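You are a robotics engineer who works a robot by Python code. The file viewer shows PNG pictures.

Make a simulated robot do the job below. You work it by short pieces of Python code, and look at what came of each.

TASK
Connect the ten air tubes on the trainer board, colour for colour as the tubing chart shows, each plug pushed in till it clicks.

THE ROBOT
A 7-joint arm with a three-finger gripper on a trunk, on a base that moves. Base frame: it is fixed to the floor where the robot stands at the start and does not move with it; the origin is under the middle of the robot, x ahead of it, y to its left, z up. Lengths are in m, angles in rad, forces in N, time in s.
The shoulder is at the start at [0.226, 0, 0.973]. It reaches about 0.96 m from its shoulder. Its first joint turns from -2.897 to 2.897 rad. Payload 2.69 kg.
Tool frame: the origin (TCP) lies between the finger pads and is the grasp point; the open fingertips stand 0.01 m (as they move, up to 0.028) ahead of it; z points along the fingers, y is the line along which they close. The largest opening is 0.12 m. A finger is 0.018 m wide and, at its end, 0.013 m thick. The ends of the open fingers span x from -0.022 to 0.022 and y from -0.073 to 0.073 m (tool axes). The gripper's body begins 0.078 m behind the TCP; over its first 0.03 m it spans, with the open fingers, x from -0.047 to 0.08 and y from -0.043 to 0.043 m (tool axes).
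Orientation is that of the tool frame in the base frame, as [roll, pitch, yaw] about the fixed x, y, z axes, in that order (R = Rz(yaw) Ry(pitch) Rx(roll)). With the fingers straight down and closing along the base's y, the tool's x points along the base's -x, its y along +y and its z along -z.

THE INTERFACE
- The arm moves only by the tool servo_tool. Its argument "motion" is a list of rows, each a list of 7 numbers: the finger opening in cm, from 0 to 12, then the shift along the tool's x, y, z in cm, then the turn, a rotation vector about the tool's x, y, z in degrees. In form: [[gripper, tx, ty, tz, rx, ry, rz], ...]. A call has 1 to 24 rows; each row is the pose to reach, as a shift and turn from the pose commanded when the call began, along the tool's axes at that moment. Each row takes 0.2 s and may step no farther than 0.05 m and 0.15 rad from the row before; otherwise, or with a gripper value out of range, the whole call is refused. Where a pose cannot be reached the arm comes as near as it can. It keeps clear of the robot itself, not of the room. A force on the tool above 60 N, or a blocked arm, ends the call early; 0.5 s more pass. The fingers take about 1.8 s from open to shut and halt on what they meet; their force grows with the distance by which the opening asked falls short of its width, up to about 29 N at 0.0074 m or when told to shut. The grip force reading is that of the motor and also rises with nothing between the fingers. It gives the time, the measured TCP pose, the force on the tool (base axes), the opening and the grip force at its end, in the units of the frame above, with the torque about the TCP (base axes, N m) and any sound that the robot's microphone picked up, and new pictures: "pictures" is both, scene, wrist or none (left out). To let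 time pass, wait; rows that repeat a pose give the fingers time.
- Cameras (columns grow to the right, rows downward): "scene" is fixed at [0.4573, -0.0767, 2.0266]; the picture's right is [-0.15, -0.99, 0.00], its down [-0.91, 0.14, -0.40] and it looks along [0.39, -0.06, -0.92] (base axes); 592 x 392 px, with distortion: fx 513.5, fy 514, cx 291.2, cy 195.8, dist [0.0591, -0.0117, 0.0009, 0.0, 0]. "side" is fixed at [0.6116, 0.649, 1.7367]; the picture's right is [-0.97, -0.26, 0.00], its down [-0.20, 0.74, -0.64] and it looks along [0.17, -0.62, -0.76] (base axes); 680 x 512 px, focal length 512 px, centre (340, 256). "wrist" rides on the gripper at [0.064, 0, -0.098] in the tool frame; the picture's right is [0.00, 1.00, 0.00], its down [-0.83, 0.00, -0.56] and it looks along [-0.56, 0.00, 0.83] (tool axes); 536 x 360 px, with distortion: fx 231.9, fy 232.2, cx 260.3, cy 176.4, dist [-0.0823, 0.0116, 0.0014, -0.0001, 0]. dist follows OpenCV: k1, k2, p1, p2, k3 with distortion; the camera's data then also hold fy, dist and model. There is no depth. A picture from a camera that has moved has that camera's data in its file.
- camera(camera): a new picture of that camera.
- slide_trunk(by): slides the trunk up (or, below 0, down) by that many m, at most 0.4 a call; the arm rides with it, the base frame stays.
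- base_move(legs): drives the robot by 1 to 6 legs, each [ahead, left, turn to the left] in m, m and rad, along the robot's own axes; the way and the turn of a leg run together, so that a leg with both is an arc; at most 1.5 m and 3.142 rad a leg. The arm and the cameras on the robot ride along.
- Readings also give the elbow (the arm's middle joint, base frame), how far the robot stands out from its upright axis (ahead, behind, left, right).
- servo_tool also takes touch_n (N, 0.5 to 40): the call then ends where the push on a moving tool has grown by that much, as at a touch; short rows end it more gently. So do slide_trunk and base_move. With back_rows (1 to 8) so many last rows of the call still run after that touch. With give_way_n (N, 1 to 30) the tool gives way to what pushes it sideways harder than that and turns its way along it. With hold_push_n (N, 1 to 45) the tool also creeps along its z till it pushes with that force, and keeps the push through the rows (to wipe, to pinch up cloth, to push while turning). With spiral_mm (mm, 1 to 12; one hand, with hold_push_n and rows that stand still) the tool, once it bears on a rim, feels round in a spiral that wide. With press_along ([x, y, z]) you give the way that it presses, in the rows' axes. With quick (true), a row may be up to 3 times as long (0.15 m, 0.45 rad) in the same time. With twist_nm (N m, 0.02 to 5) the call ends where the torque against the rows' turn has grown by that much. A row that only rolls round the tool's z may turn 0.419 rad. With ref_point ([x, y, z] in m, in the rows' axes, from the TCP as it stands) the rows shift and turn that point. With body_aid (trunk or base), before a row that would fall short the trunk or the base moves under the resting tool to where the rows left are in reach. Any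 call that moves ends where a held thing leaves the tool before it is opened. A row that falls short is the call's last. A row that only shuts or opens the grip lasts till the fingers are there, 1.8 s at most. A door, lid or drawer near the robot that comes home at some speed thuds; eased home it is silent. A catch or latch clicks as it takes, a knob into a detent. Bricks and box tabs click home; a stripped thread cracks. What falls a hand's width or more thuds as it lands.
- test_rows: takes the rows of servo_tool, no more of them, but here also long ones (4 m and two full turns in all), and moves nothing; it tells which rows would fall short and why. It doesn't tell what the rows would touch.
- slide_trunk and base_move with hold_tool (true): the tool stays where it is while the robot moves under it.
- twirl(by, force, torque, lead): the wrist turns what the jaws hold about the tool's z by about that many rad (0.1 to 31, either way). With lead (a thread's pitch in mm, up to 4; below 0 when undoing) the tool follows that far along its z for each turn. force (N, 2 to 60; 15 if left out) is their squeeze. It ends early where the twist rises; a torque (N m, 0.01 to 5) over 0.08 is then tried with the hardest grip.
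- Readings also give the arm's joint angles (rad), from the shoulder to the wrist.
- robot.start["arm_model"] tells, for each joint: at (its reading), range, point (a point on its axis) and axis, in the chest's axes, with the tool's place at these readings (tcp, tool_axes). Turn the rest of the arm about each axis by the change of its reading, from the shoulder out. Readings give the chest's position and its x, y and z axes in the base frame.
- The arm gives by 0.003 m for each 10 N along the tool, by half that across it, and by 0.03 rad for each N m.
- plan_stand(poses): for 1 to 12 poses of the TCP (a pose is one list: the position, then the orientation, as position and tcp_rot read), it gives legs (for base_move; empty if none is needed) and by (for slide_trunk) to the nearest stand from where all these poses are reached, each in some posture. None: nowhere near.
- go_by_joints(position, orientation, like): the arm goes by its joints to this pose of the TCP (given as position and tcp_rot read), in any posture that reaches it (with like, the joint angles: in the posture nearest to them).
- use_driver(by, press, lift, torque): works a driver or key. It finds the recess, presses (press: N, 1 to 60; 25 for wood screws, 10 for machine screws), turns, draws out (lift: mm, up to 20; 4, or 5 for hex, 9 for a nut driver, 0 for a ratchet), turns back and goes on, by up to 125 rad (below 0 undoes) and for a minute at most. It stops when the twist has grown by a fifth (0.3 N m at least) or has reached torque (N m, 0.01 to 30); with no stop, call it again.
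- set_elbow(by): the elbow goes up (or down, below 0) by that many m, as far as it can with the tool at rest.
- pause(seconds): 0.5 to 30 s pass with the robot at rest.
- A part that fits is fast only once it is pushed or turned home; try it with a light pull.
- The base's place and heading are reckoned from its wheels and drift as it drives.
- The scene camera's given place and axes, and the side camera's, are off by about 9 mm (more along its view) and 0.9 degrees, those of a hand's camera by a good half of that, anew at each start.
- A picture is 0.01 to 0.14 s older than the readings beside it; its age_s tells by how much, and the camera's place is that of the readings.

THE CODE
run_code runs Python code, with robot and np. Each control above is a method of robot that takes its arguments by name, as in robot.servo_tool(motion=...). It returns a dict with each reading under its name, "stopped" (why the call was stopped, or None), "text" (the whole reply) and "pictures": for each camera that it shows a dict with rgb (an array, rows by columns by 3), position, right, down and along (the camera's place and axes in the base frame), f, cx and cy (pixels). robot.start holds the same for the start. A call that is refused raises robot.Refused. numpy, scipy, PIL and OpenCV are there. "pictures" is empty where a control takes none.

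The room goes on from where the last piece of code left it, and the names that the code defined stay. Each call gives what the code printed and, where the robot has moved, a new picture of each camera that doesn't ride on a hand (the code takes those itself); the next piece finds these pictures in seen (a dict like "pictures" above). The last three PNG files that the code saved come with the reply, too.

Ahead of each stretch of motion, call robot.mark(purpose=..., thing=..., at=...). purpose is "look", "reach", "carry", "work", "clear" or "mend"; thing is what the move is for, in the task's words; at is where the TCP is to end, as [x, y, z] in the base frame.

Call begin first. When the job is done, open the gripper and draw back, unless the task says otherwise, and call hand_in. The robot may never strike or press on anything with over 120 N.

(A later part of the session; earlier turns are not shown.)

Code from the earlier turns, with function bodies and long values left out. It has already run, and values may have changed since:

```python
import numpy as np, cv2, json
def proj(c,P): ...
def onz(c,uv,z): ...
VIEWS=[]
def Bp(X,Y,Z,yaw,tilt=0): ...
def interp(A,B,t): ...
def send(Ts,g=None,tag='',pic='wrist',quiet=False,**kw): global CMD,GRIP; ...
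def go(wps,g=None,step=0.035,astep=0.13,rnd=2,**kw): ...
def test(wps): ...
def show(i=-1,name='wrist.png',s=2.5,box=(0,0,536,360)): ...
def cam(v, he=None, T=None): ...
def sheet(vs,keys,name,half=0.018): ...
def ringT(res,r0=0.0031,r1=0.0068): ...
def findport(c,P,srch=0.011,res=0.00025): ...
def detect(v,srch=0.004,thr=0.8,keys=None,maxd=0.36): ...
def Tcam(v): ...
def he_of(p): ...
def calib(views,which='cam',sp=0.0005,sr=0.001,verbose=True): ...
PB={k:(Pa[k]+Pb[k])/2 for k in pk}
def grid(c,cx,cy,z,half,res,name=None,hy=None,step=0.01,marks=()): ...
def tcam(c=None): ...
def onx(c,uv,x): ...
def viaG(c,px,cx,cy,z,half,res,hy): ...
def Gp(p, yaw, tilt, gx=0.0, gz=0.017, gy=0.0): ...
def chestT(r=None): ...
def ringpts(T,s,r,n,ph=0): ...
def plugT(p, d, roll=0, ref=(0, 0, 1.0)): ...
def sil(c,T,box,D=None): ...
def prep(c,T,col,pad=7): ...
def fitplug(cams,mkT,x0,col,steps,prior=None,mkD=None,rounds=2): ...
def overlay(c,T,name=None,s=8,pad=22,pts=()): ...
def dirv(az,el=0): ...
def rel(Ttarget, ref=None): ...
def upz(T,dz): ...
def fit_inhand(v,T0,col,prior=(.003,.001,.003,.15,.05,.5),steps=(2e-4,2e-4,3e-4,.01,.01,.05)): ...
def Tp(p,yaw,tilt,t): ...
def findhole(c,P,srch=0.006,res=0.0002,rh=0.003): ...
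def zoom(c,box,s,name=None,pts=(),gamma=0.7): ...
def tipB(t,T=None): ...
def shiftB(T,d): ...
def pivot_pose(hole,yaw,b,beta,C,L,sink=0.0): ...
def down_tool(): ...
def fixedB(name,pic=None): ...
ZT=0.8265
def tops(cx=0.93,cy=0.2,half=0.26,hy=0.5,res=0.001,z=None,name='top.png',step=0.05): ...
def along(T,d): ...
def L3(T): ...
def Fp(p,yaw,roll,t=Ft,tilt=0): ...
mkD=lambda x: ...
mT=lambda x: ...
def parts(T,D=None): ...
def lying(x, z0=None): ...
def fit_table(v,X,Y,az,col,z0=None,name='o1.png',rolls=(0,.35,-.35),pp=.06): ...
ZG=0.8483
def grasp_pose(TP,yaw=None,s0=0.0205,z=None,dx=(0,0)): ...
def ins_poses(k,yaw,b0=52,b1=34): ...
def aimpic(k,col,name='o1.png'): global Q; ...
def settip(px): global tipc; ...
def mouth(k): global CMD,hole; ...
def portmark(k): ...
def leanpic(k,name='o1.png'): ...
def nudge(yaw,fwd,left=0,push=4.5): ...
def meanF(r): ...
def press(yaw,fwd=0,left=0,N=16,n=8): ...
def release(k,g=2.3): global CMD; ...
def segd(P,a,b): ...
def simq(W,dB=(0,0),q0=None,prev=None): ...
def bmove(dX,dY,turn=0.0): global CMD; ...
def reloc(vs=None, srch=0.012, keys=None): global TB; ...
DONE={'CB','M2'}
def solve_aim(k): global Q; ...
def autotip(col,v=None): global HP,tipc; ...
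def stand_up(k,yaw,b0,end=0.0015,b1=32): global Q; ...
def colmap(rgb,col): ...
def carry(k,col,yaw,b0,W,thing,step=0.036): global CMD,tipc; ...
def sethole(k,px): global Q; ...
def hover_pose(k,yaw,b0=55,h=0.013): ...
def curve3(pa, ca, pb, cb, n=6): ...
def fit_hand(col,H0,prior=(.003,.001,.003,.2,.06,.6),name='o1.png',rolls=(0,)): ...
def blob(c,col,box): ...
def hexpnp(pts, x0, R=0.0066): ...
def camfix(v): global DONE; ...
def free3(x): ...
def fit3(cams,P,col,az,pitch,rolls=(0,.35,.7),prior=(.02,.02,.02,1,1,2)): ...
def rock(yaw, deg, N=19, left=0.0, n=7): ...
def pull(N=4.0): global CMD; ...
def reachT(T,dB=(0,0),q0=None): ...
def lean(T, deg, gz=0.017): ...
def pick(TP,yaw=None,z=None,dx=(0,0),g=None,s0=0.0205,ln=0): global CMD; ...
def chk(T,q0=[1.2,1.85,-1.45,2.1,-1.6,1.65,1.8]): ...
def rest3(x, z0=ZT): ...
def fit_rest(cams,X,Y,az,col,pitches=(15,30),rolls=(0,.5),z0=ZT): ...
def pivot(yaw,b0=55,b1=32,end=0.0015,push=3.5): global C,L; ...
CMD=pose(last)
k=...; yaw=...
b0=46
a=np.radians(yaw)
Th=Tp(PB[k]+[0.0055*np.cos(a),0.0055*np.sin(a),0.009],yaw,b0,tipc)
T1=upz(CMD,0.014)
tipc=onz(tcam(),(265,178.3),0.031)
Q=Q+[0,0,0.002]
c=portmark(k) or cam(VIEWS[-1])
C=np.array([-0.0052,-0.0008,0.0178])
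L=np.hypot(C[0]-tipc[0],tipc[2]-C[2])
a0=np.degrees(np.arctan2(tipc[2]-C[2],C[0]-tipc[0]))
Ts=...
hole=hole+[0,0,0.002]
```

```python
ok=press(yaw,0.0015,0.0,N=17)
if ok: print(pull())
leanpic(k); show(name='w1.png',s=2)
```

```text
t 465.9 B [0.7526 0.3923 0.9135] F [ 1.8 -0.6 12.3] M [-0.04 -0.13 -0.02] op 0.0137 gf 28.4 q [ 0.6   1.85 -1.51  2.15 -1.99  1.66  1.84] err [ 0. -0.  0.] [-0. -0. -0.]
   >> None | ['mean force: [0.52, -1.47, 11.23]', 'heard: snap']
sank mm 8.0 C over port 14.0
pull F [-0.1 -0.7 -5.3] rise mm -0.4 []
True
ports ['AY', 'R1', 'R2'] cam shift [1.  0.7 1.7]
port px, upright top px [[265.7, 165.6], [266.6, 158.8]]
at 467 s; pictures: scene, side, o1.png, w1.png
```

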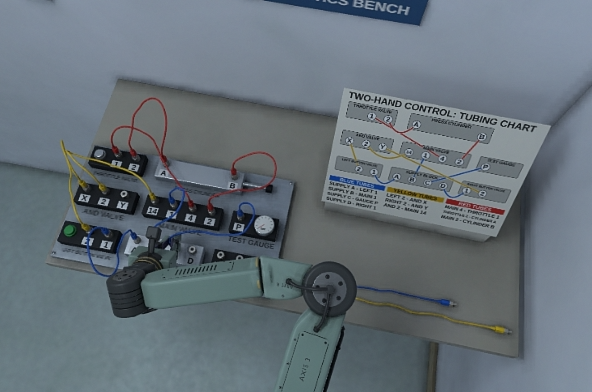

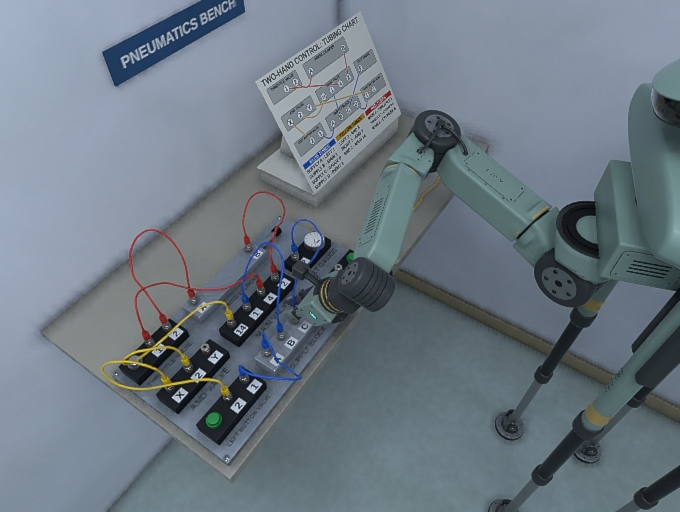

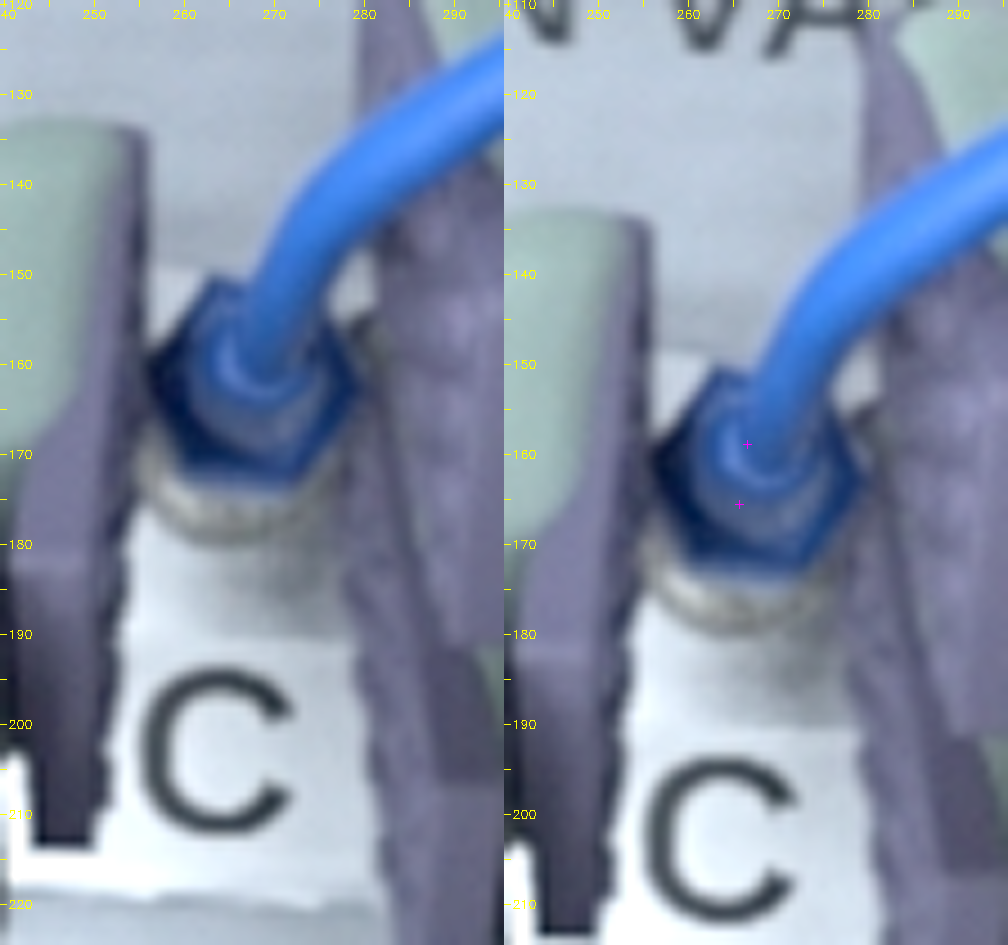

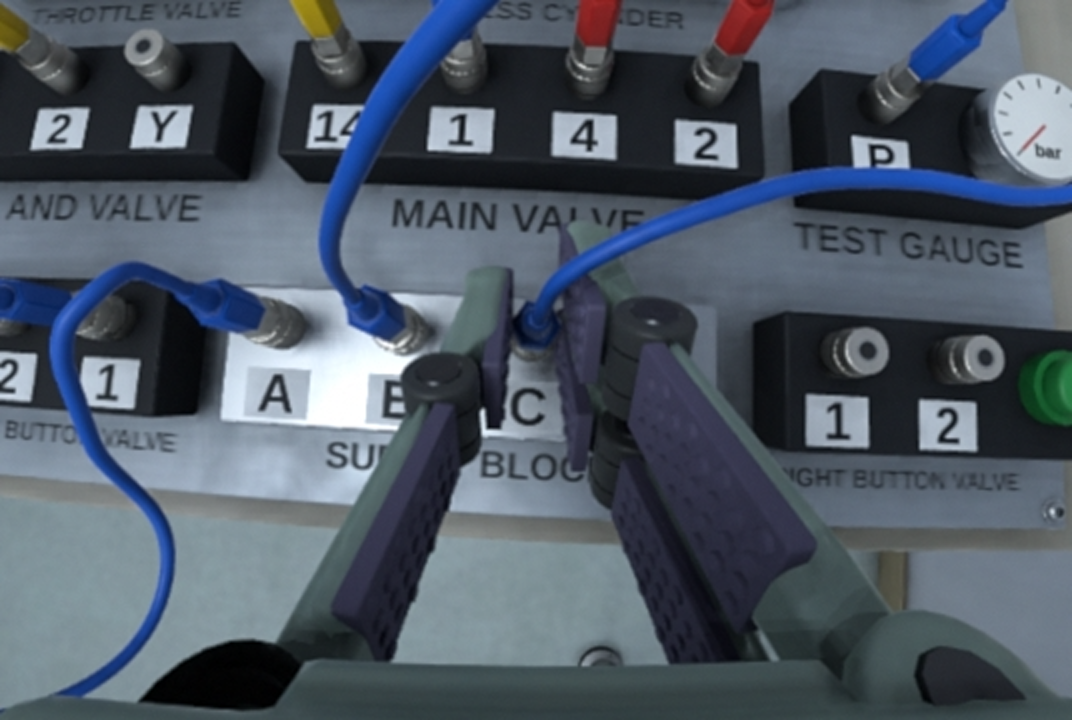

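```python
DONE.add(k); release(k); CZ=0.0165
Th=Bp(0.767,0.099,0.885,-90)
W=[along(CMD,[-0.012,0,-.05]),Bp(0.68,0.32,0.985,-18,25),Bp(0.71,0.16,0.98,-65,6),Bp(0.763,0.103,0.93,-88),Th]
simq(W); test(W)
robot.mark(purpose='reach',thing='blue tube, left plug',at=L3(Bp(0.767,0.099,ZG,-90)))
go(W,g=1.9,step=0.042,astep=0.145,tag='hover'); show(name='w1.png',s=2)
TP=fit_table(VIEWS[-1],0.768,0.102,90,'b',rolls=(0,),pp=.02)
```

```text
[ 0.6   1.91 -1.42  2.22 -1.86  1.71  1.9 ] 0.0 elbow [0.67 0.04 1.15] wrist [0.56 0.38 1.12] chart gap 0.284
[ 0.74  2.   -1.26  2.15 -1.42  1.8   2.09] 0.0 elbow [ 0.64 -0.01  1.18] wrist [0.59 0.35 1.2 ] chart gap 0.307
[ 1.25  1.97 -1.23  2.09 -1.13  1.72  2.39] 0.0 elbow [ 0.56 -0.15  1.17] wrist [0.7  0.18 1.21] chart gap 0.259
[ 1.36  1.9  -1.39  1.99 -1.2   1.6   2.53] 0.0 elbow [ 0.54 -0.18  1.14] wrist [0.76 0.1  1.17] chart gap 0.172
[ 1.36  1.85 -1.48  2.02 -1.28  1.53  2.57] 0.0 elbow [ 0.54 -0.19  1.12] wrist [0.77 0.1  1.12] chart gap 0.145
every row is in reach
t 471.1 B [0.7667 0.0998 0.8865] F [0.3 0.7 0.7] M [-0.    0.01  0.01] op 0.0182 gf 0.0 q [ 1.35  1.79 -1.43  2.02 -1.32  1.6   2.6 ] err [-0.8  0.3 -1.5] [0.03 0.29 0.23]
plug body [0.7686 0.1027] az 90.4 pitch -0.2 roll 1.9 e 0.006 collar [0.7685 0.1187 0.8326]
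at 471 s; pictures: scene, side, w1.png, o1.png
```

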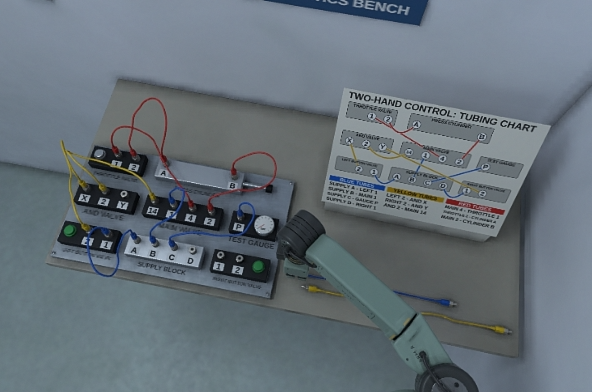

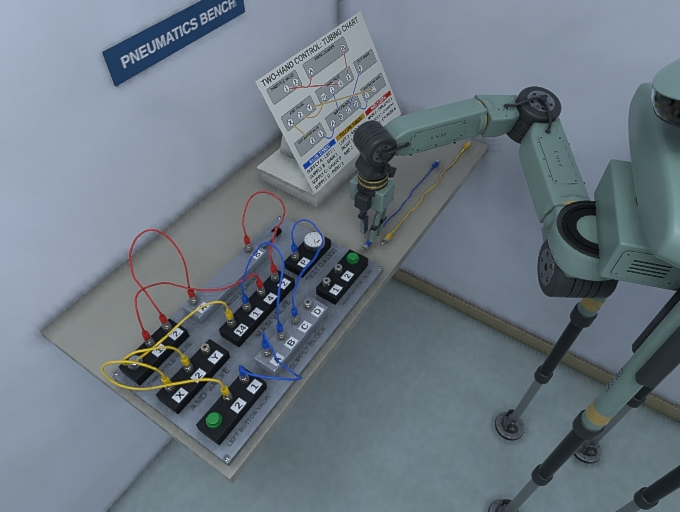

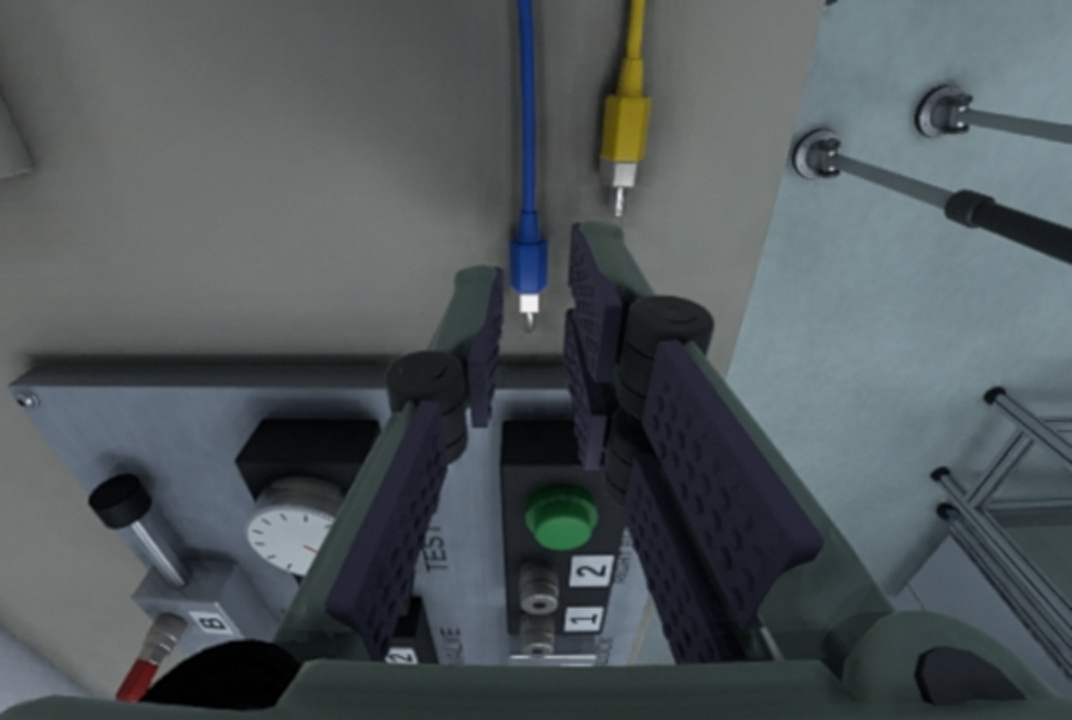

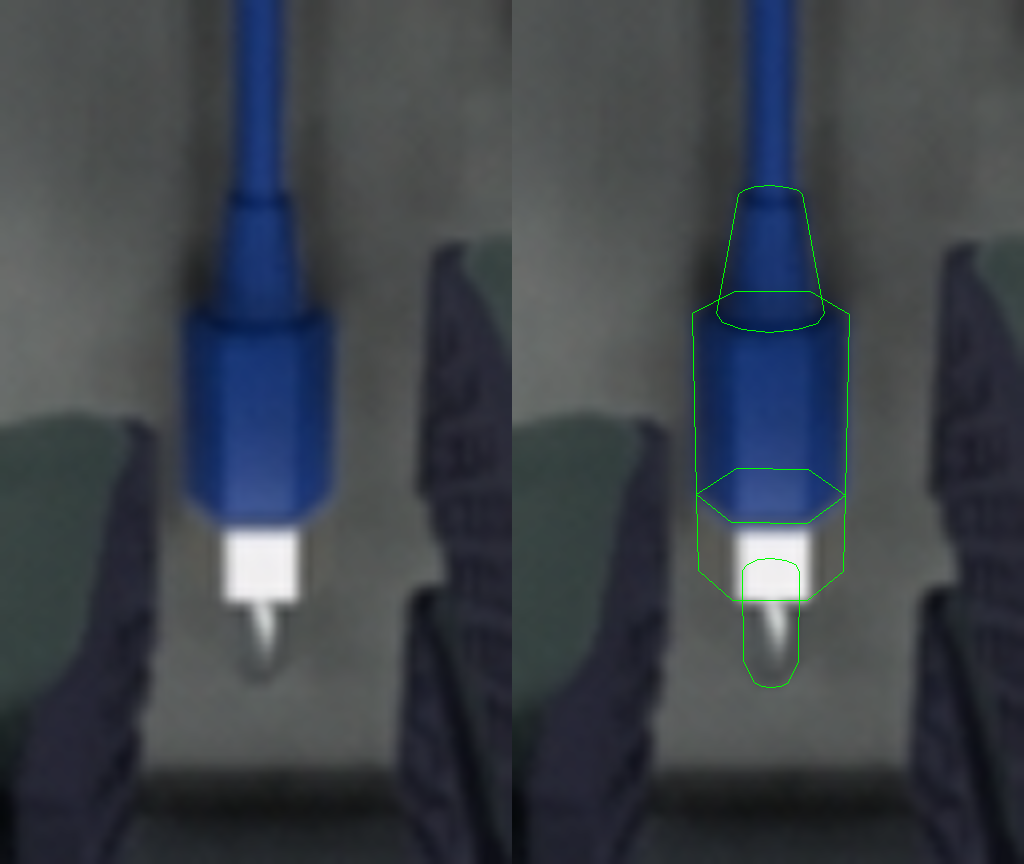

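```python
ok=pick(TP,s0=0.021,dx=(0.0003,0)); print(ok)
if ok:
    k='R1'; yaw=-22; b0=52
    Wc=[Bp(0.772,0.11,0.905,-88,3),Bp(0.77,0.20,0.965,-60,25),Bp(0.755,0.275,0.97,-30,46)]
    carry(k,'b',yaw,b0,Wc,'blue tube plug to right button valve port 1')
```

```text
down: stopped True dz mm -0.3 F [ 0.3  0.9 -0.3]
t 474.9 B [0.7676 0.0971 0.8479] F [-0.   0.7 -0.4] M [ 0.03 -0.02 -0.02] op 0.0139 gf 16.4 q [ 1.36  1.74 -1.5   2.04 -1.39  1.55  2.59] err [0.  0.  0.1] [-0.11  0.    0.  ]
   >> None | ['mean force: [0.08, 0.0, -0.01]']
True
t 478.1 B [0.7655 0.2794 0.9298] F [-0.7  0.6 -0.3] M [-0.01 -0.01  0.02] op 0.0139 gf 16.1 q [ 0.7   2.02 -1.62  2.26 -1.95  1.84  2.23] err [-0.1  0.1 -0.8] [ 0.02  0.08 -0.04]
tipc [-29.9  -1.   16. ] px [265.3 195.3] slant 1.3 e 0.093
others {'SD': [-0.7, -0.0]} 
hole [-0.9  0.4] score 1.24
at 478 s; pictures: scene, side, w1.png, o1.png
```

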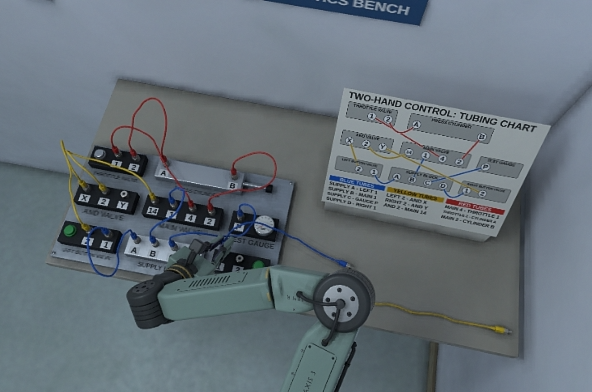

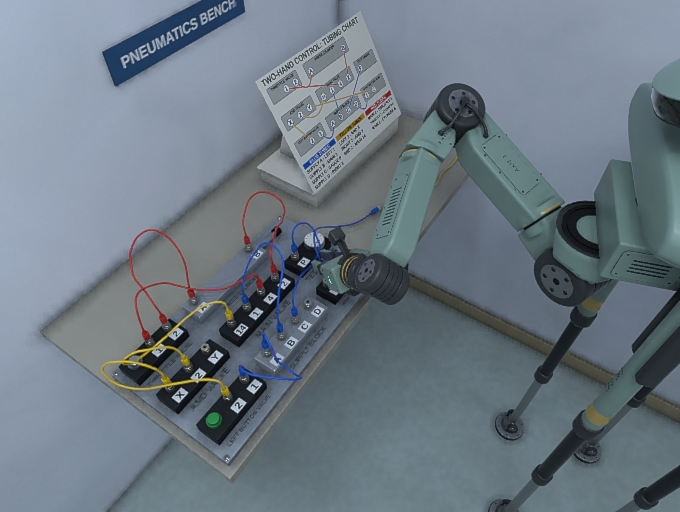

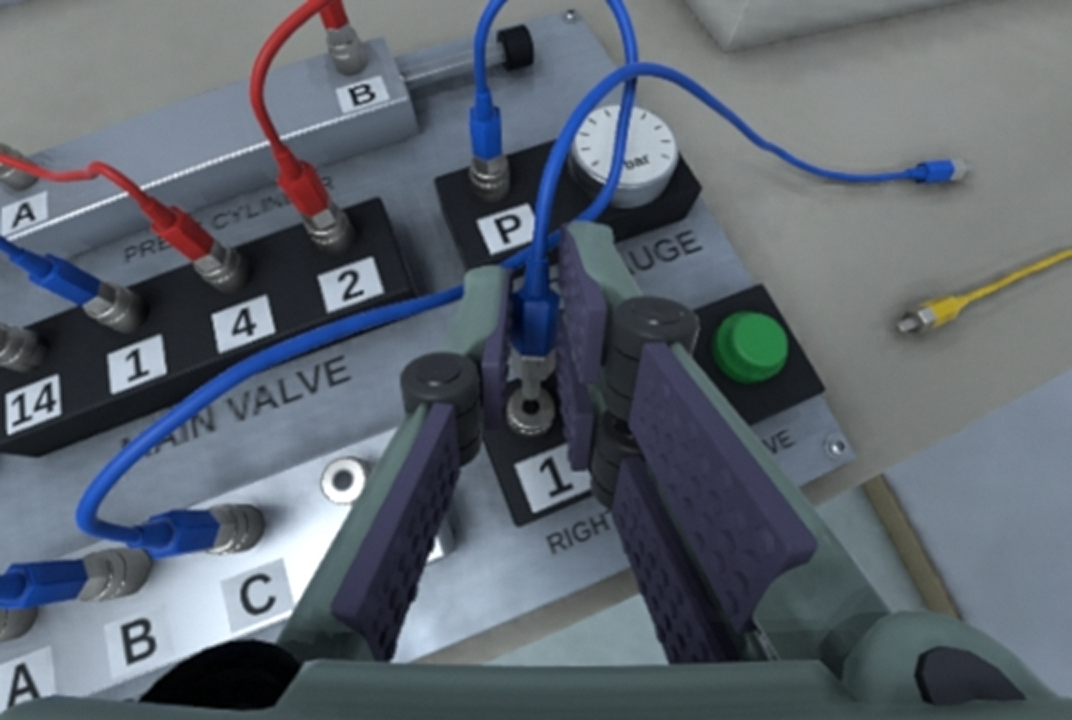

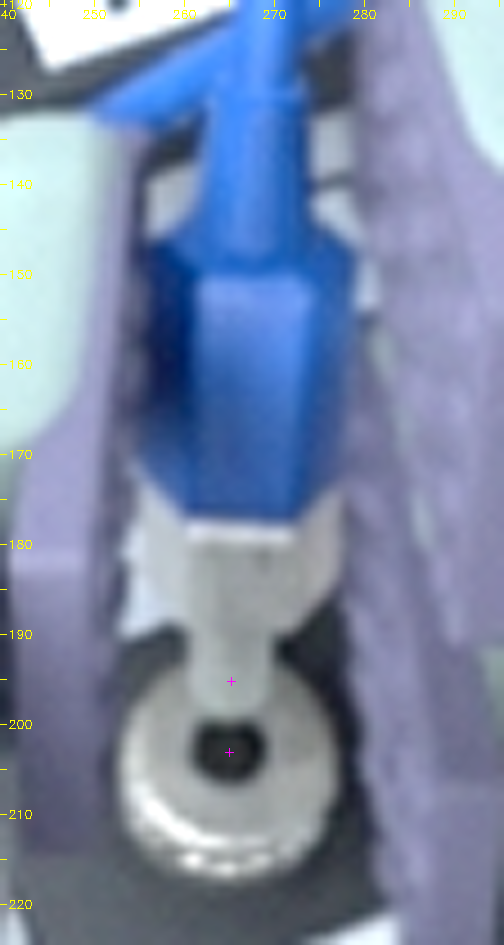

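```python
def stand_up(k,yaw,b0,end=0.0015,b1=32,push=4.3):
    global Q
    solve_aim(k); Q=Q+[0,0,0.002]; dz,F=mouth(k)
    if -0.004<dz<0.0035:
        pivot(yaw,b0,b1,end,push); leanpic(k); return True
    zoom(VIEWS[-1]['c'],(240,120,296,225),9,'o1.png'); return False
settip((265.1,195.4))
print(stand_up(k,yaw,b0,end=0.0008,b1=34))
```

```text
tipc [-30.4  -1.1  16.5]
cam shift [ 0.8 -0.3  0.8] to go [ -1.9   0.5 -14. ]
mouth: stopped True tip over port top mm -0.1 F [-0.7  0.4  0.7] []
pivot: F fwd,left,up [3.6 0.3 2.3] op 0.0137 gf 16.9 None []
ports ['SD', 'R2'] cam shift [ 0.  -1.   1.5]
port px, upright top px [[265.5, 164.1], [266.5, 160.5]]
True
at 483 s; pictures: scene, side, o1.png
```

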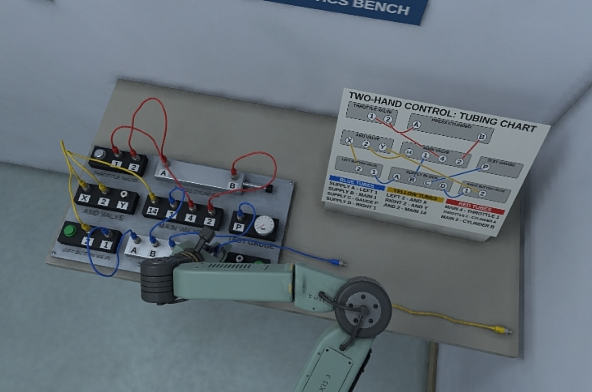

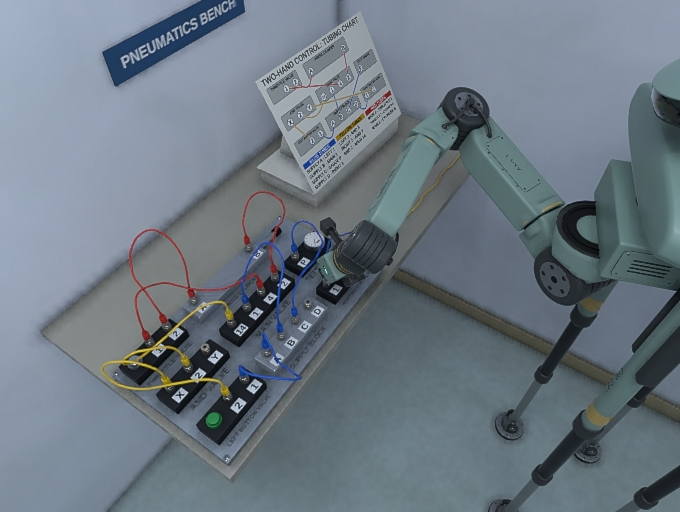

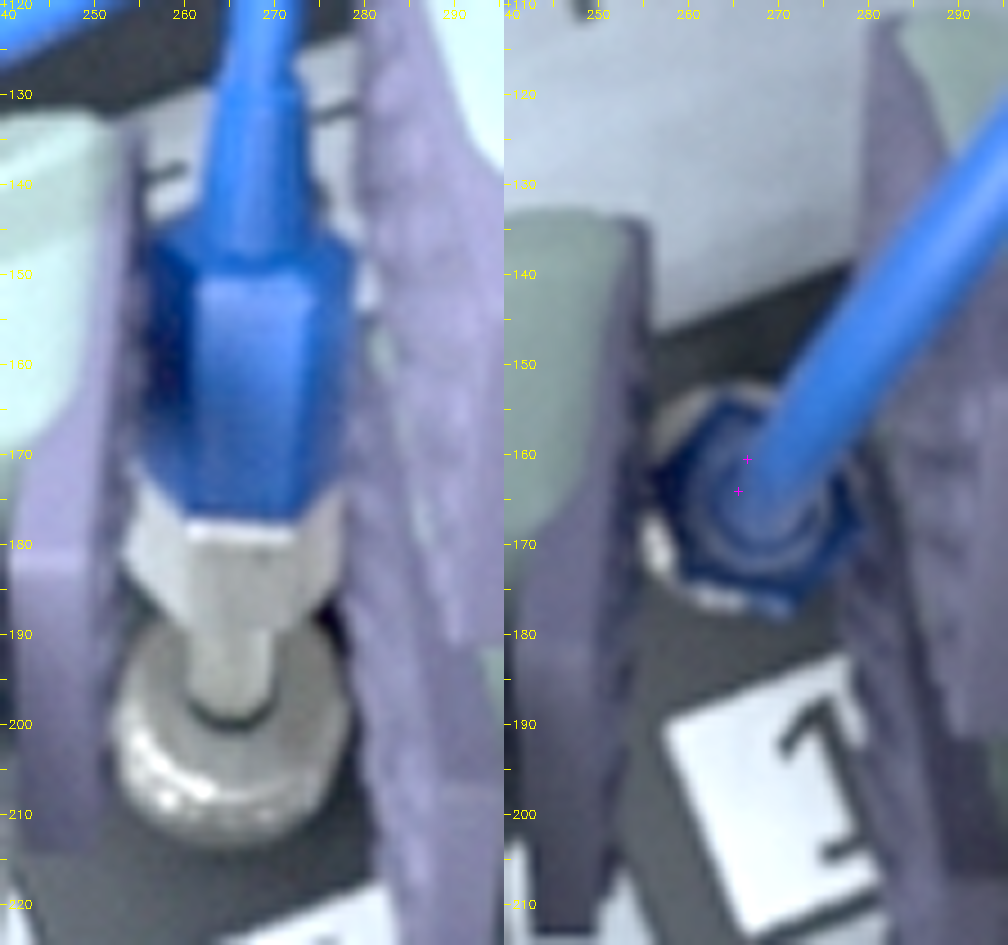

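```python
ok=rock(yaw,4,N=17,left=0.0003,n=8)
if ok: print(pull())
leanpic(k); show(name='w1.png',s=2)
tops(0.79,0.07,0.10,0.15,res=0.0003,z=ZT+0.006,step=0.02)
```

```text
t 485.6 B [0.7577 0.2839 0.9134] F [ 4.6 -3.7 15.1] M [-0.11 -0.16 -0.03] op 0.0137 gf 29.7 q [ 0.81  1.9  -1.47  2.15 -1.71  1.73  2.05] err [-0. -0.  0.] [-0.  0. -0.]
   >> None | ['mean force: [2.95, -4.14, 10.67]', 'heard: snap']
sank mm 6.6 C over port 14.1
pull F [ 3.5 -2.1 -6.5] rise mm 0.0 []
True
ports ['SD', 'R2'] cam shift [-0.4 -1.1  0.9]
port px, upright top px [[266.0, 164.0], [267.1, 164.4]]
at 487 s; pictures: scene, side, o1.png, w1.png, top.png
```

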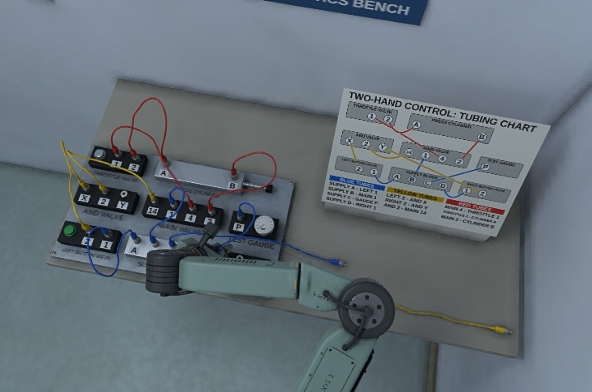

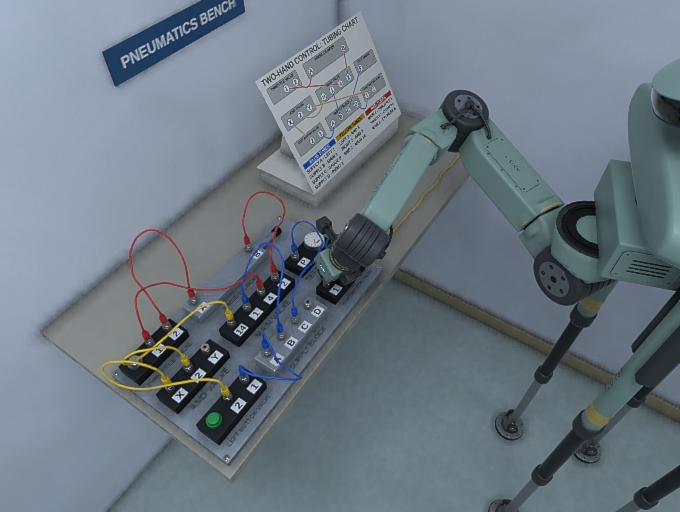

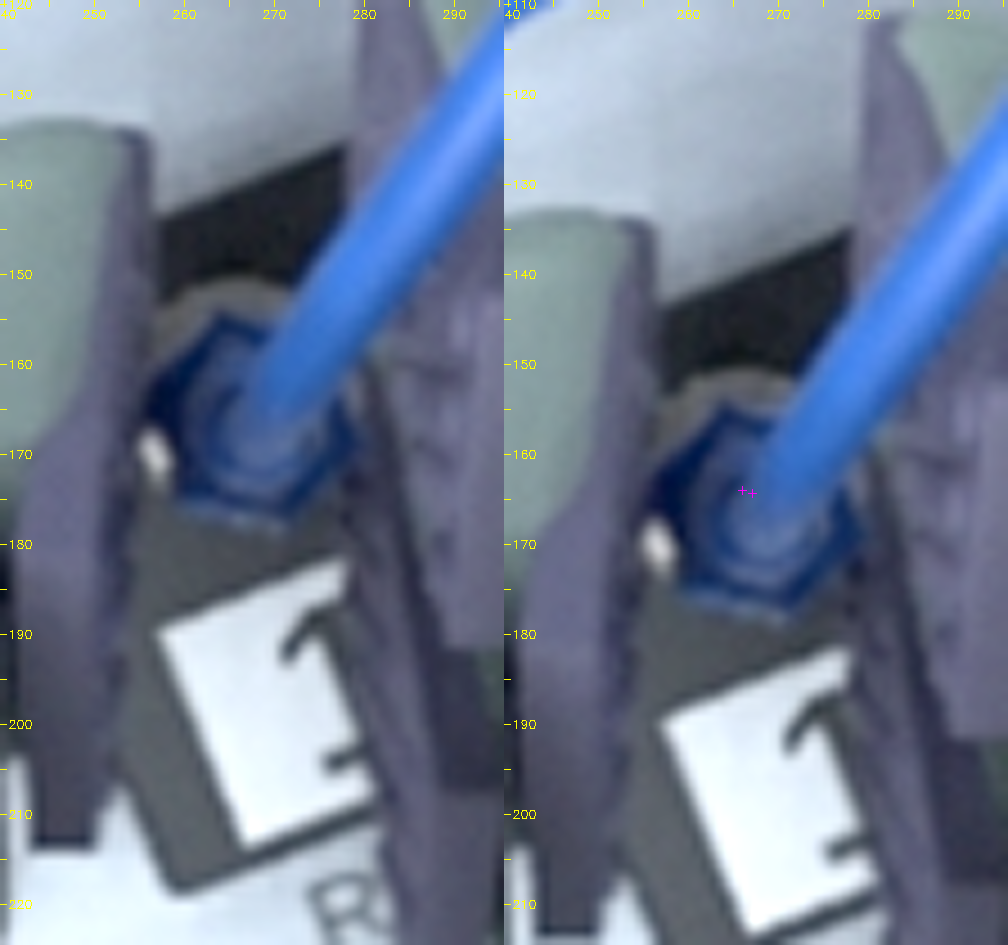

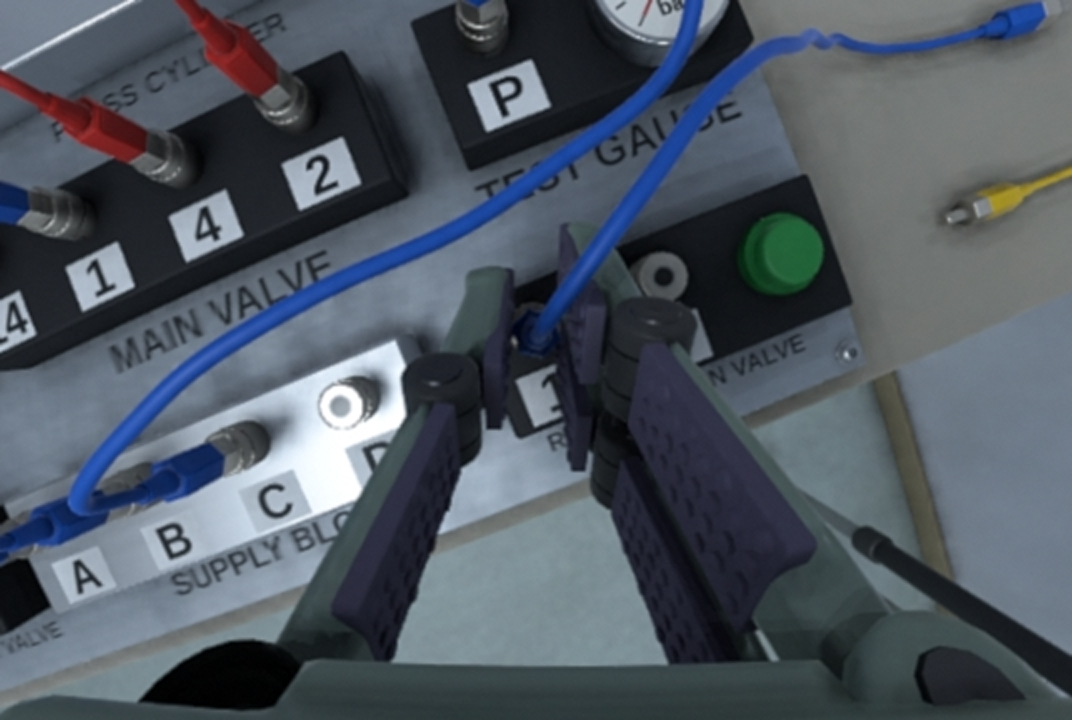

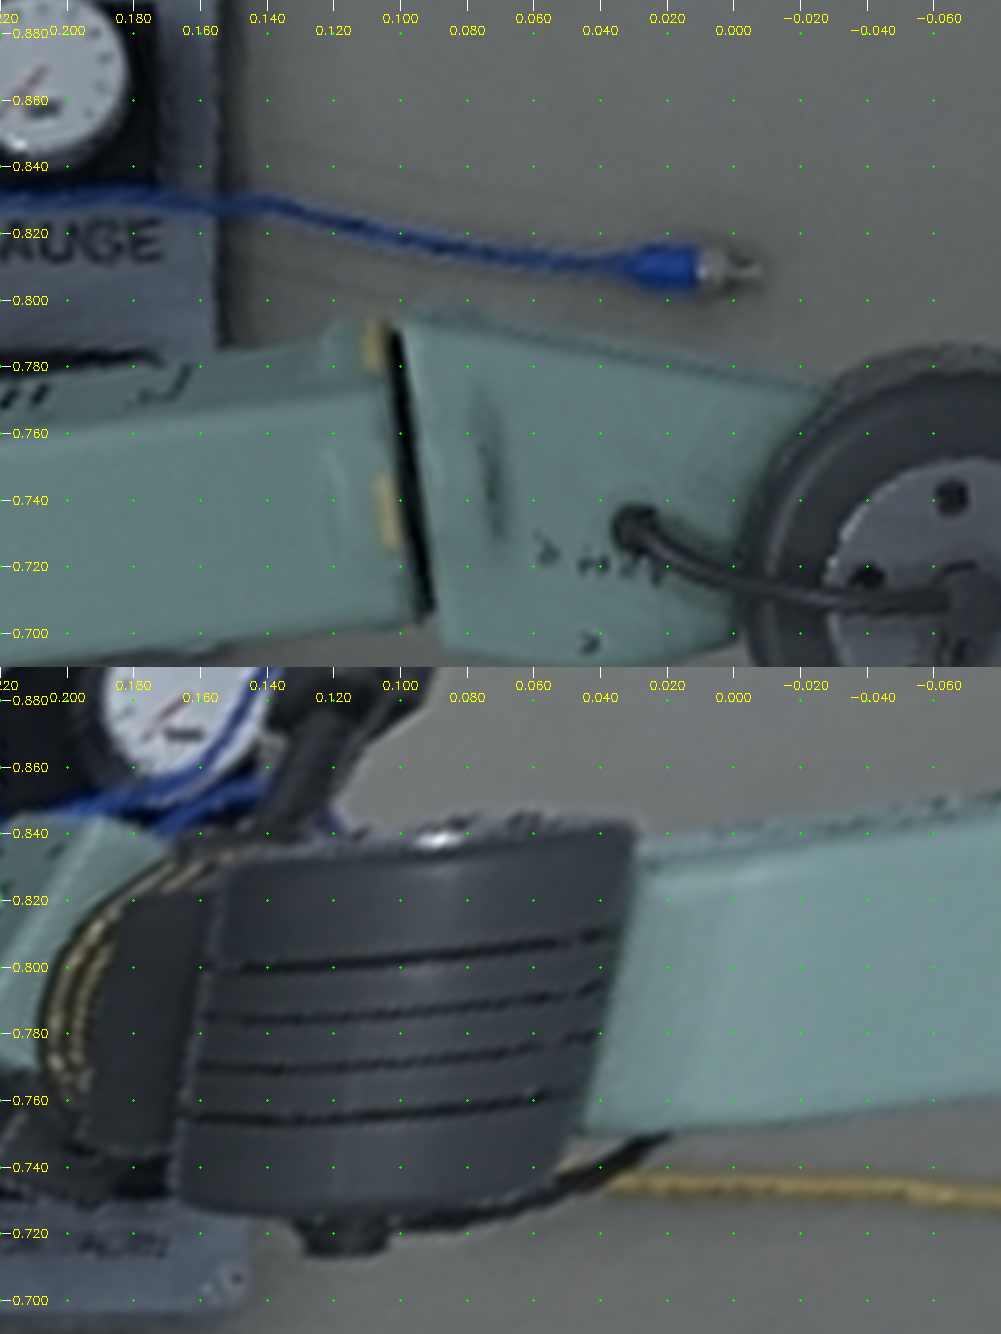

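```python
DONE.add(k); release(k)
Th=Bp(0.811,0.022,0.885,89)
W=[along(CMD,[-0.012,0,-.05]),Bp(0.70,0.25,1.0,-5,20),Bp(0.73,0.11,1.01,45,4),Bp(0.805,0.028,0.95,85),Th]
simq(W); test(W)
robot.mark(purpose='reach',thing='blue tube, free plug',at=L3(Bp(0.811,0.022,ZG,89)))
go(W,g=2.0,step=0.042,astep=0.145,tag='hover'); show(name='w1.png',s=2)
TP=fit_table(VIEWS[-1],0.813,0.016,-91,'b',rolls=(0,.35,-.35),pp=.04)
```

```text
[ 0.78  1.98 -1.37  2.17 -1.57  1.78  2.1 ] 0.0 elbow [ 0.65 -0.02  1.17] wrist [0.62 0.34 1.16] chart gap 0.293
[ 1.05  1.94 -1.12  2.21 -1.35  1.72  1.66] 0.0 elbow [ 0.61 -0.1   1.16] wrist [0.62 0.26 1.22] chart gap 0.325
[ 1.42  1.91 -1.14  2.01 -1.09  1.72  0.27] 0.0 elbow [ 0.52 -0.19  1.15] wrist [0.72 0.1  1.24] chart gap 0.246
[ 1.43  1.88 -1.37  1.8  -1.23  1.68 -0.72] 0.0 elbow [ 0.53 -0.2   1.13] wrist [0.81 0.03 1.19] chart gap 0.146
[ 1.43  1.8  -1.48  1.85 -1.32  1.59 -0.79] 0.0 elbow [ 0.53 -0.2   1.1 ] wrist [0.81 0.02 1.12] chart gap 0.106
every row is in reach
t 491.2 B [0.8116 0.0218 0.884 ] F [ 1.2 -0.9 -0.1] M [-0.02  0.06 -0.01] op 0.0202 gf 0.0 q [ 1.41  1.71 -1.42  1.84 -1.39  1.68 -0.78] err [-0.2  0.6  1. ] [ 0.38  0.23 -0.4 ]
plug body [0.814  0.0165] az -92.7 pitch 0.7 roll 2.6 e 0.009 collar [0.8133 0.0005 0.8326]
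at 491 s; pictures: scene, side, w1.png, o1.png
```

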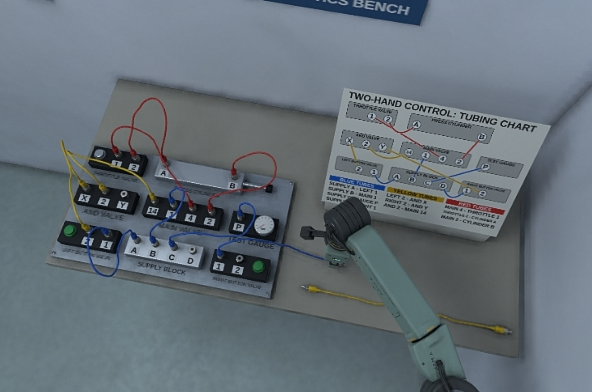

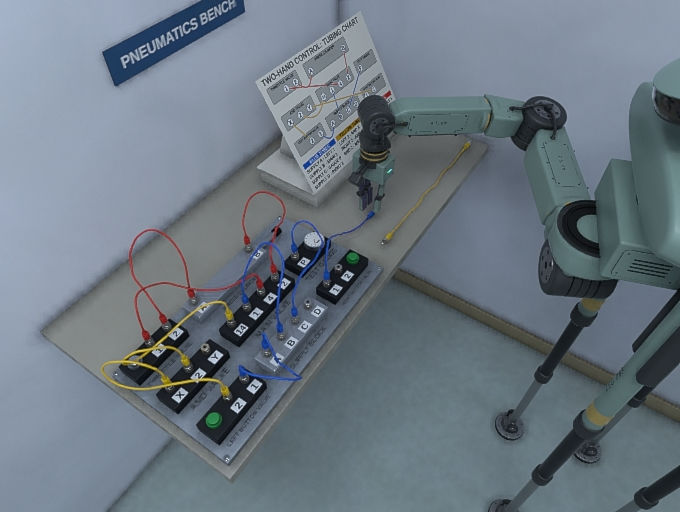

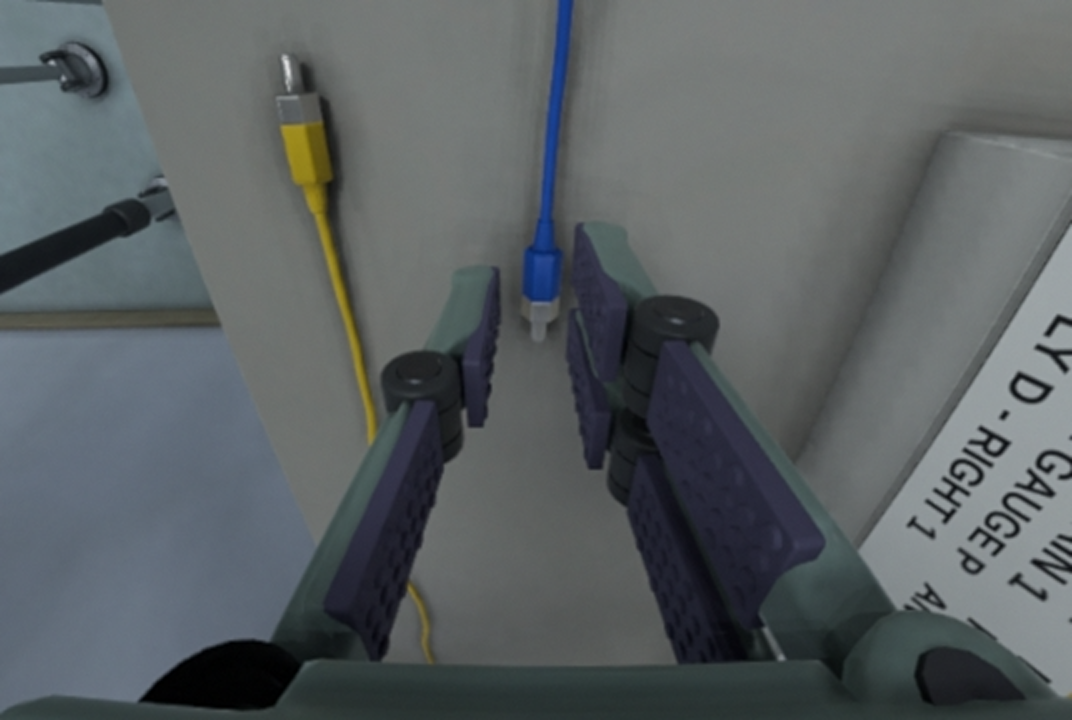

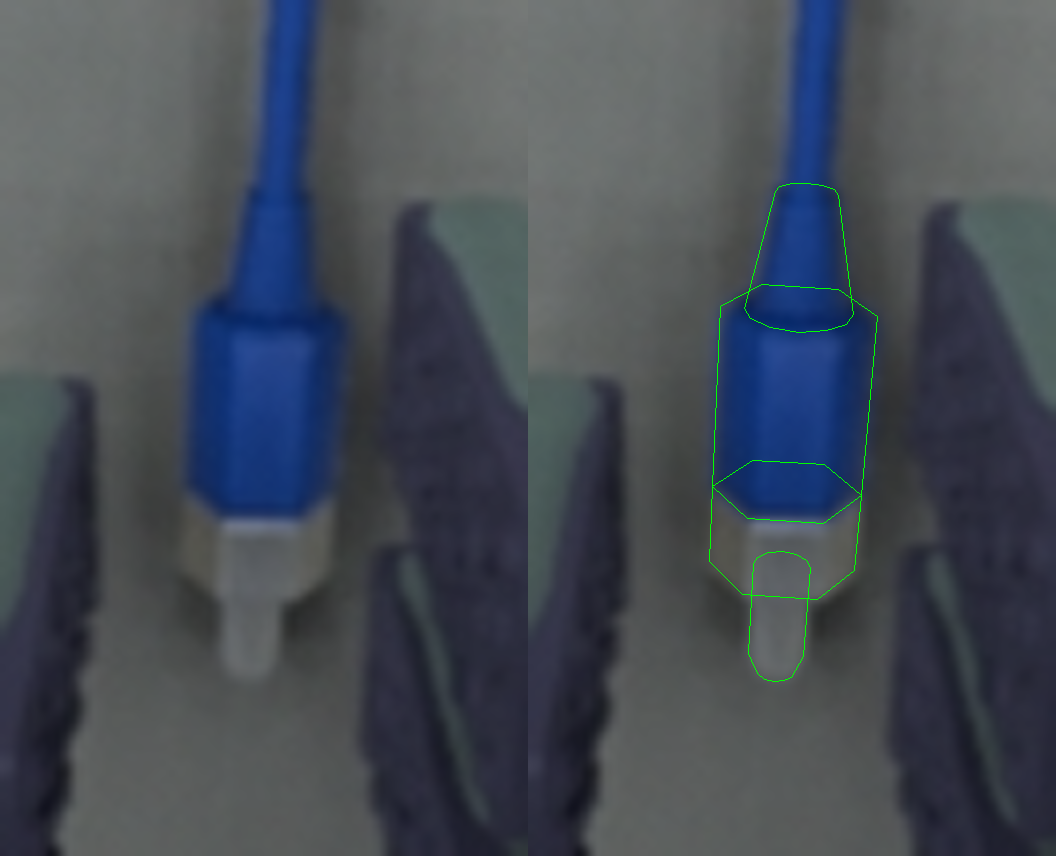

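```python
ok=pick(TP,s0=0.021); print(ok)
if ok:
    k='SD'; yaw=0; b0=52
    Wc=[Bp(0.805,0.04,0.905,86,0),Bp(0.715,0.16,1.0,55,12),Bp(0.69,0.30,1.0,8,36),Bp(0.74,0.352,0.975,0,49)]
    carry(k,'b',yaw,b0,Wc,'blue tube plug to supply port D')
```

```text
down: stopped True dz mm -0.8 F [0.1 0.4 0.3]
t 494.8 B [0.8146 0.0212 0.8474] F [-0.7  0.3 -0.3] M [ 0.    0.   -0.01] op 0.0141 gf 14.1 q [ 1.42  1.67 -1.48  1.86 -1.46  1.62 -0.73] err [ 0.  -0.   0.1] [ 0.  0. -0.]
   >> None | ['mean force: [0.01, 0.14, -0.02]']
True
t 499.0 B [0.7669 0.3504 0.9298] F [-0.7 -0.2 -0.2] M [0.02 0.02 0.  ] op 0.0141 gf 14.2 q [ 0.7   1.95 -1.58  2.29 -2.14  1.66  1.97] err [ 0.3 -1.6 -0.3] [0.03 0.31 0.27]
tipc [-29.6  -0.5  16. ] px [266.1 195. ] slant 0.1 e 0.086
others {'R2': [-0.6, 3.3]} 
hole [-0.6  1.1] score 1.14
at 499 s; pictures: scene, side, w1.png, o1.png
```

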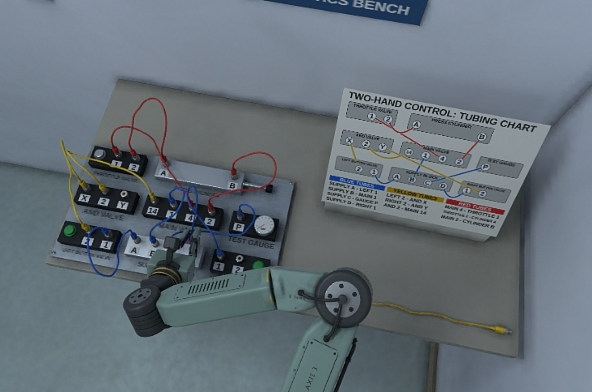

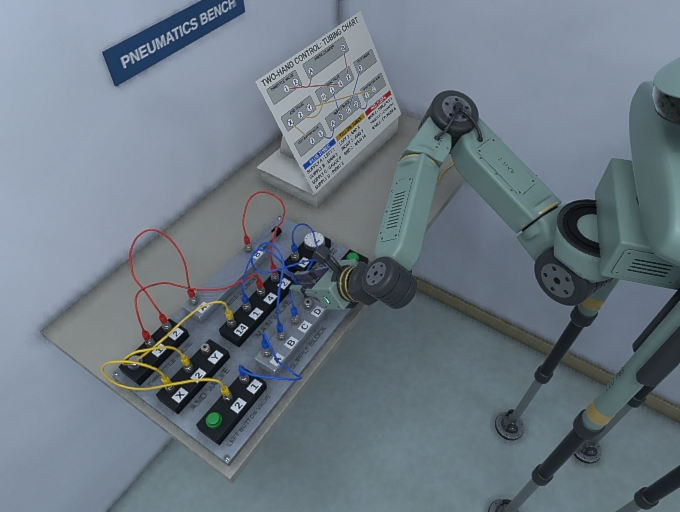

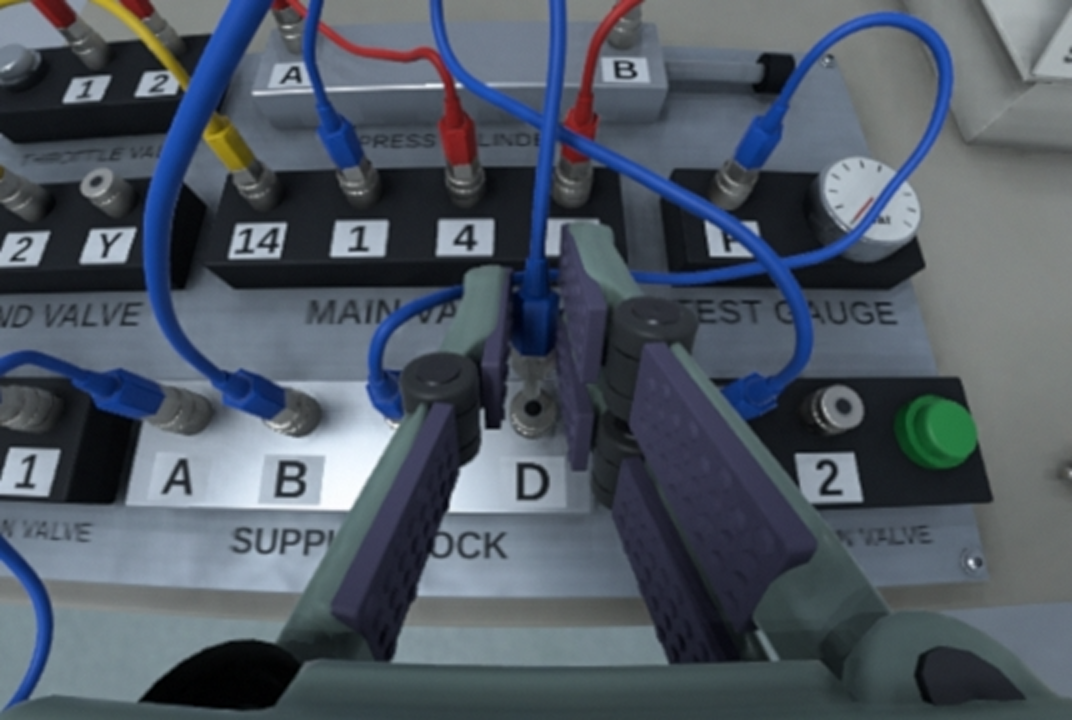

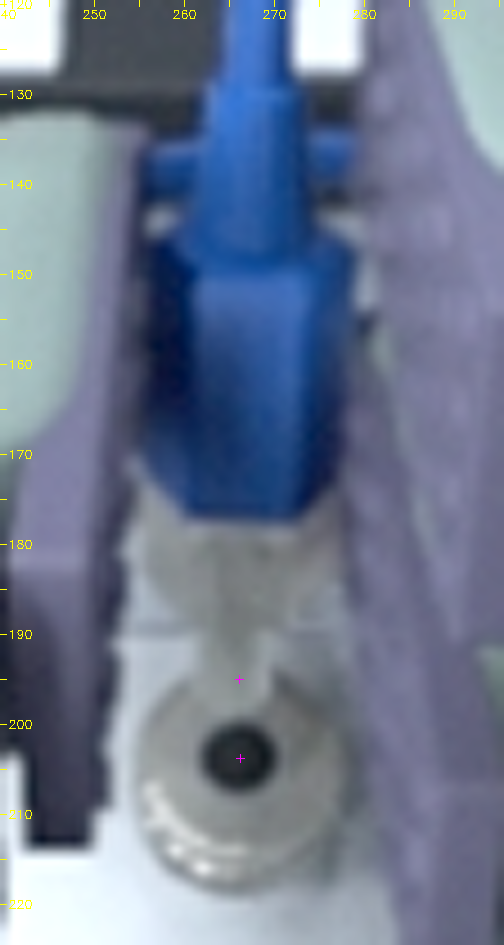

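```python
settip((265.6,195.2)); sethole(k,(266,203.7))
print(stand_up(k,yaw,b0,end=0.0014,b1=34)); show(name='w1.png',s=2)
```

```text
tipc [-30.2  -0.8  16.5]
hole [-0.6  1.3  0. ]
cam shift [-0.  -1.2  2.7] to go [ -2.   -0.5 -16. ]
mouth: stopped True tip over port top mm 1.7 F [-0.1 -0.1 -0.2] []
pivot: F fwd,left,up [1.2 1.6 4.3] op 0.0127 gf 10.7 None []
ports ['R2'] cam shift [ 1.3 -0.3  0.1]
port px, upright top px [[262.2, 166.1], [262.4, 162.6]]
True
at 504 s; pictures: scene, side, o1.png, w1.png
```

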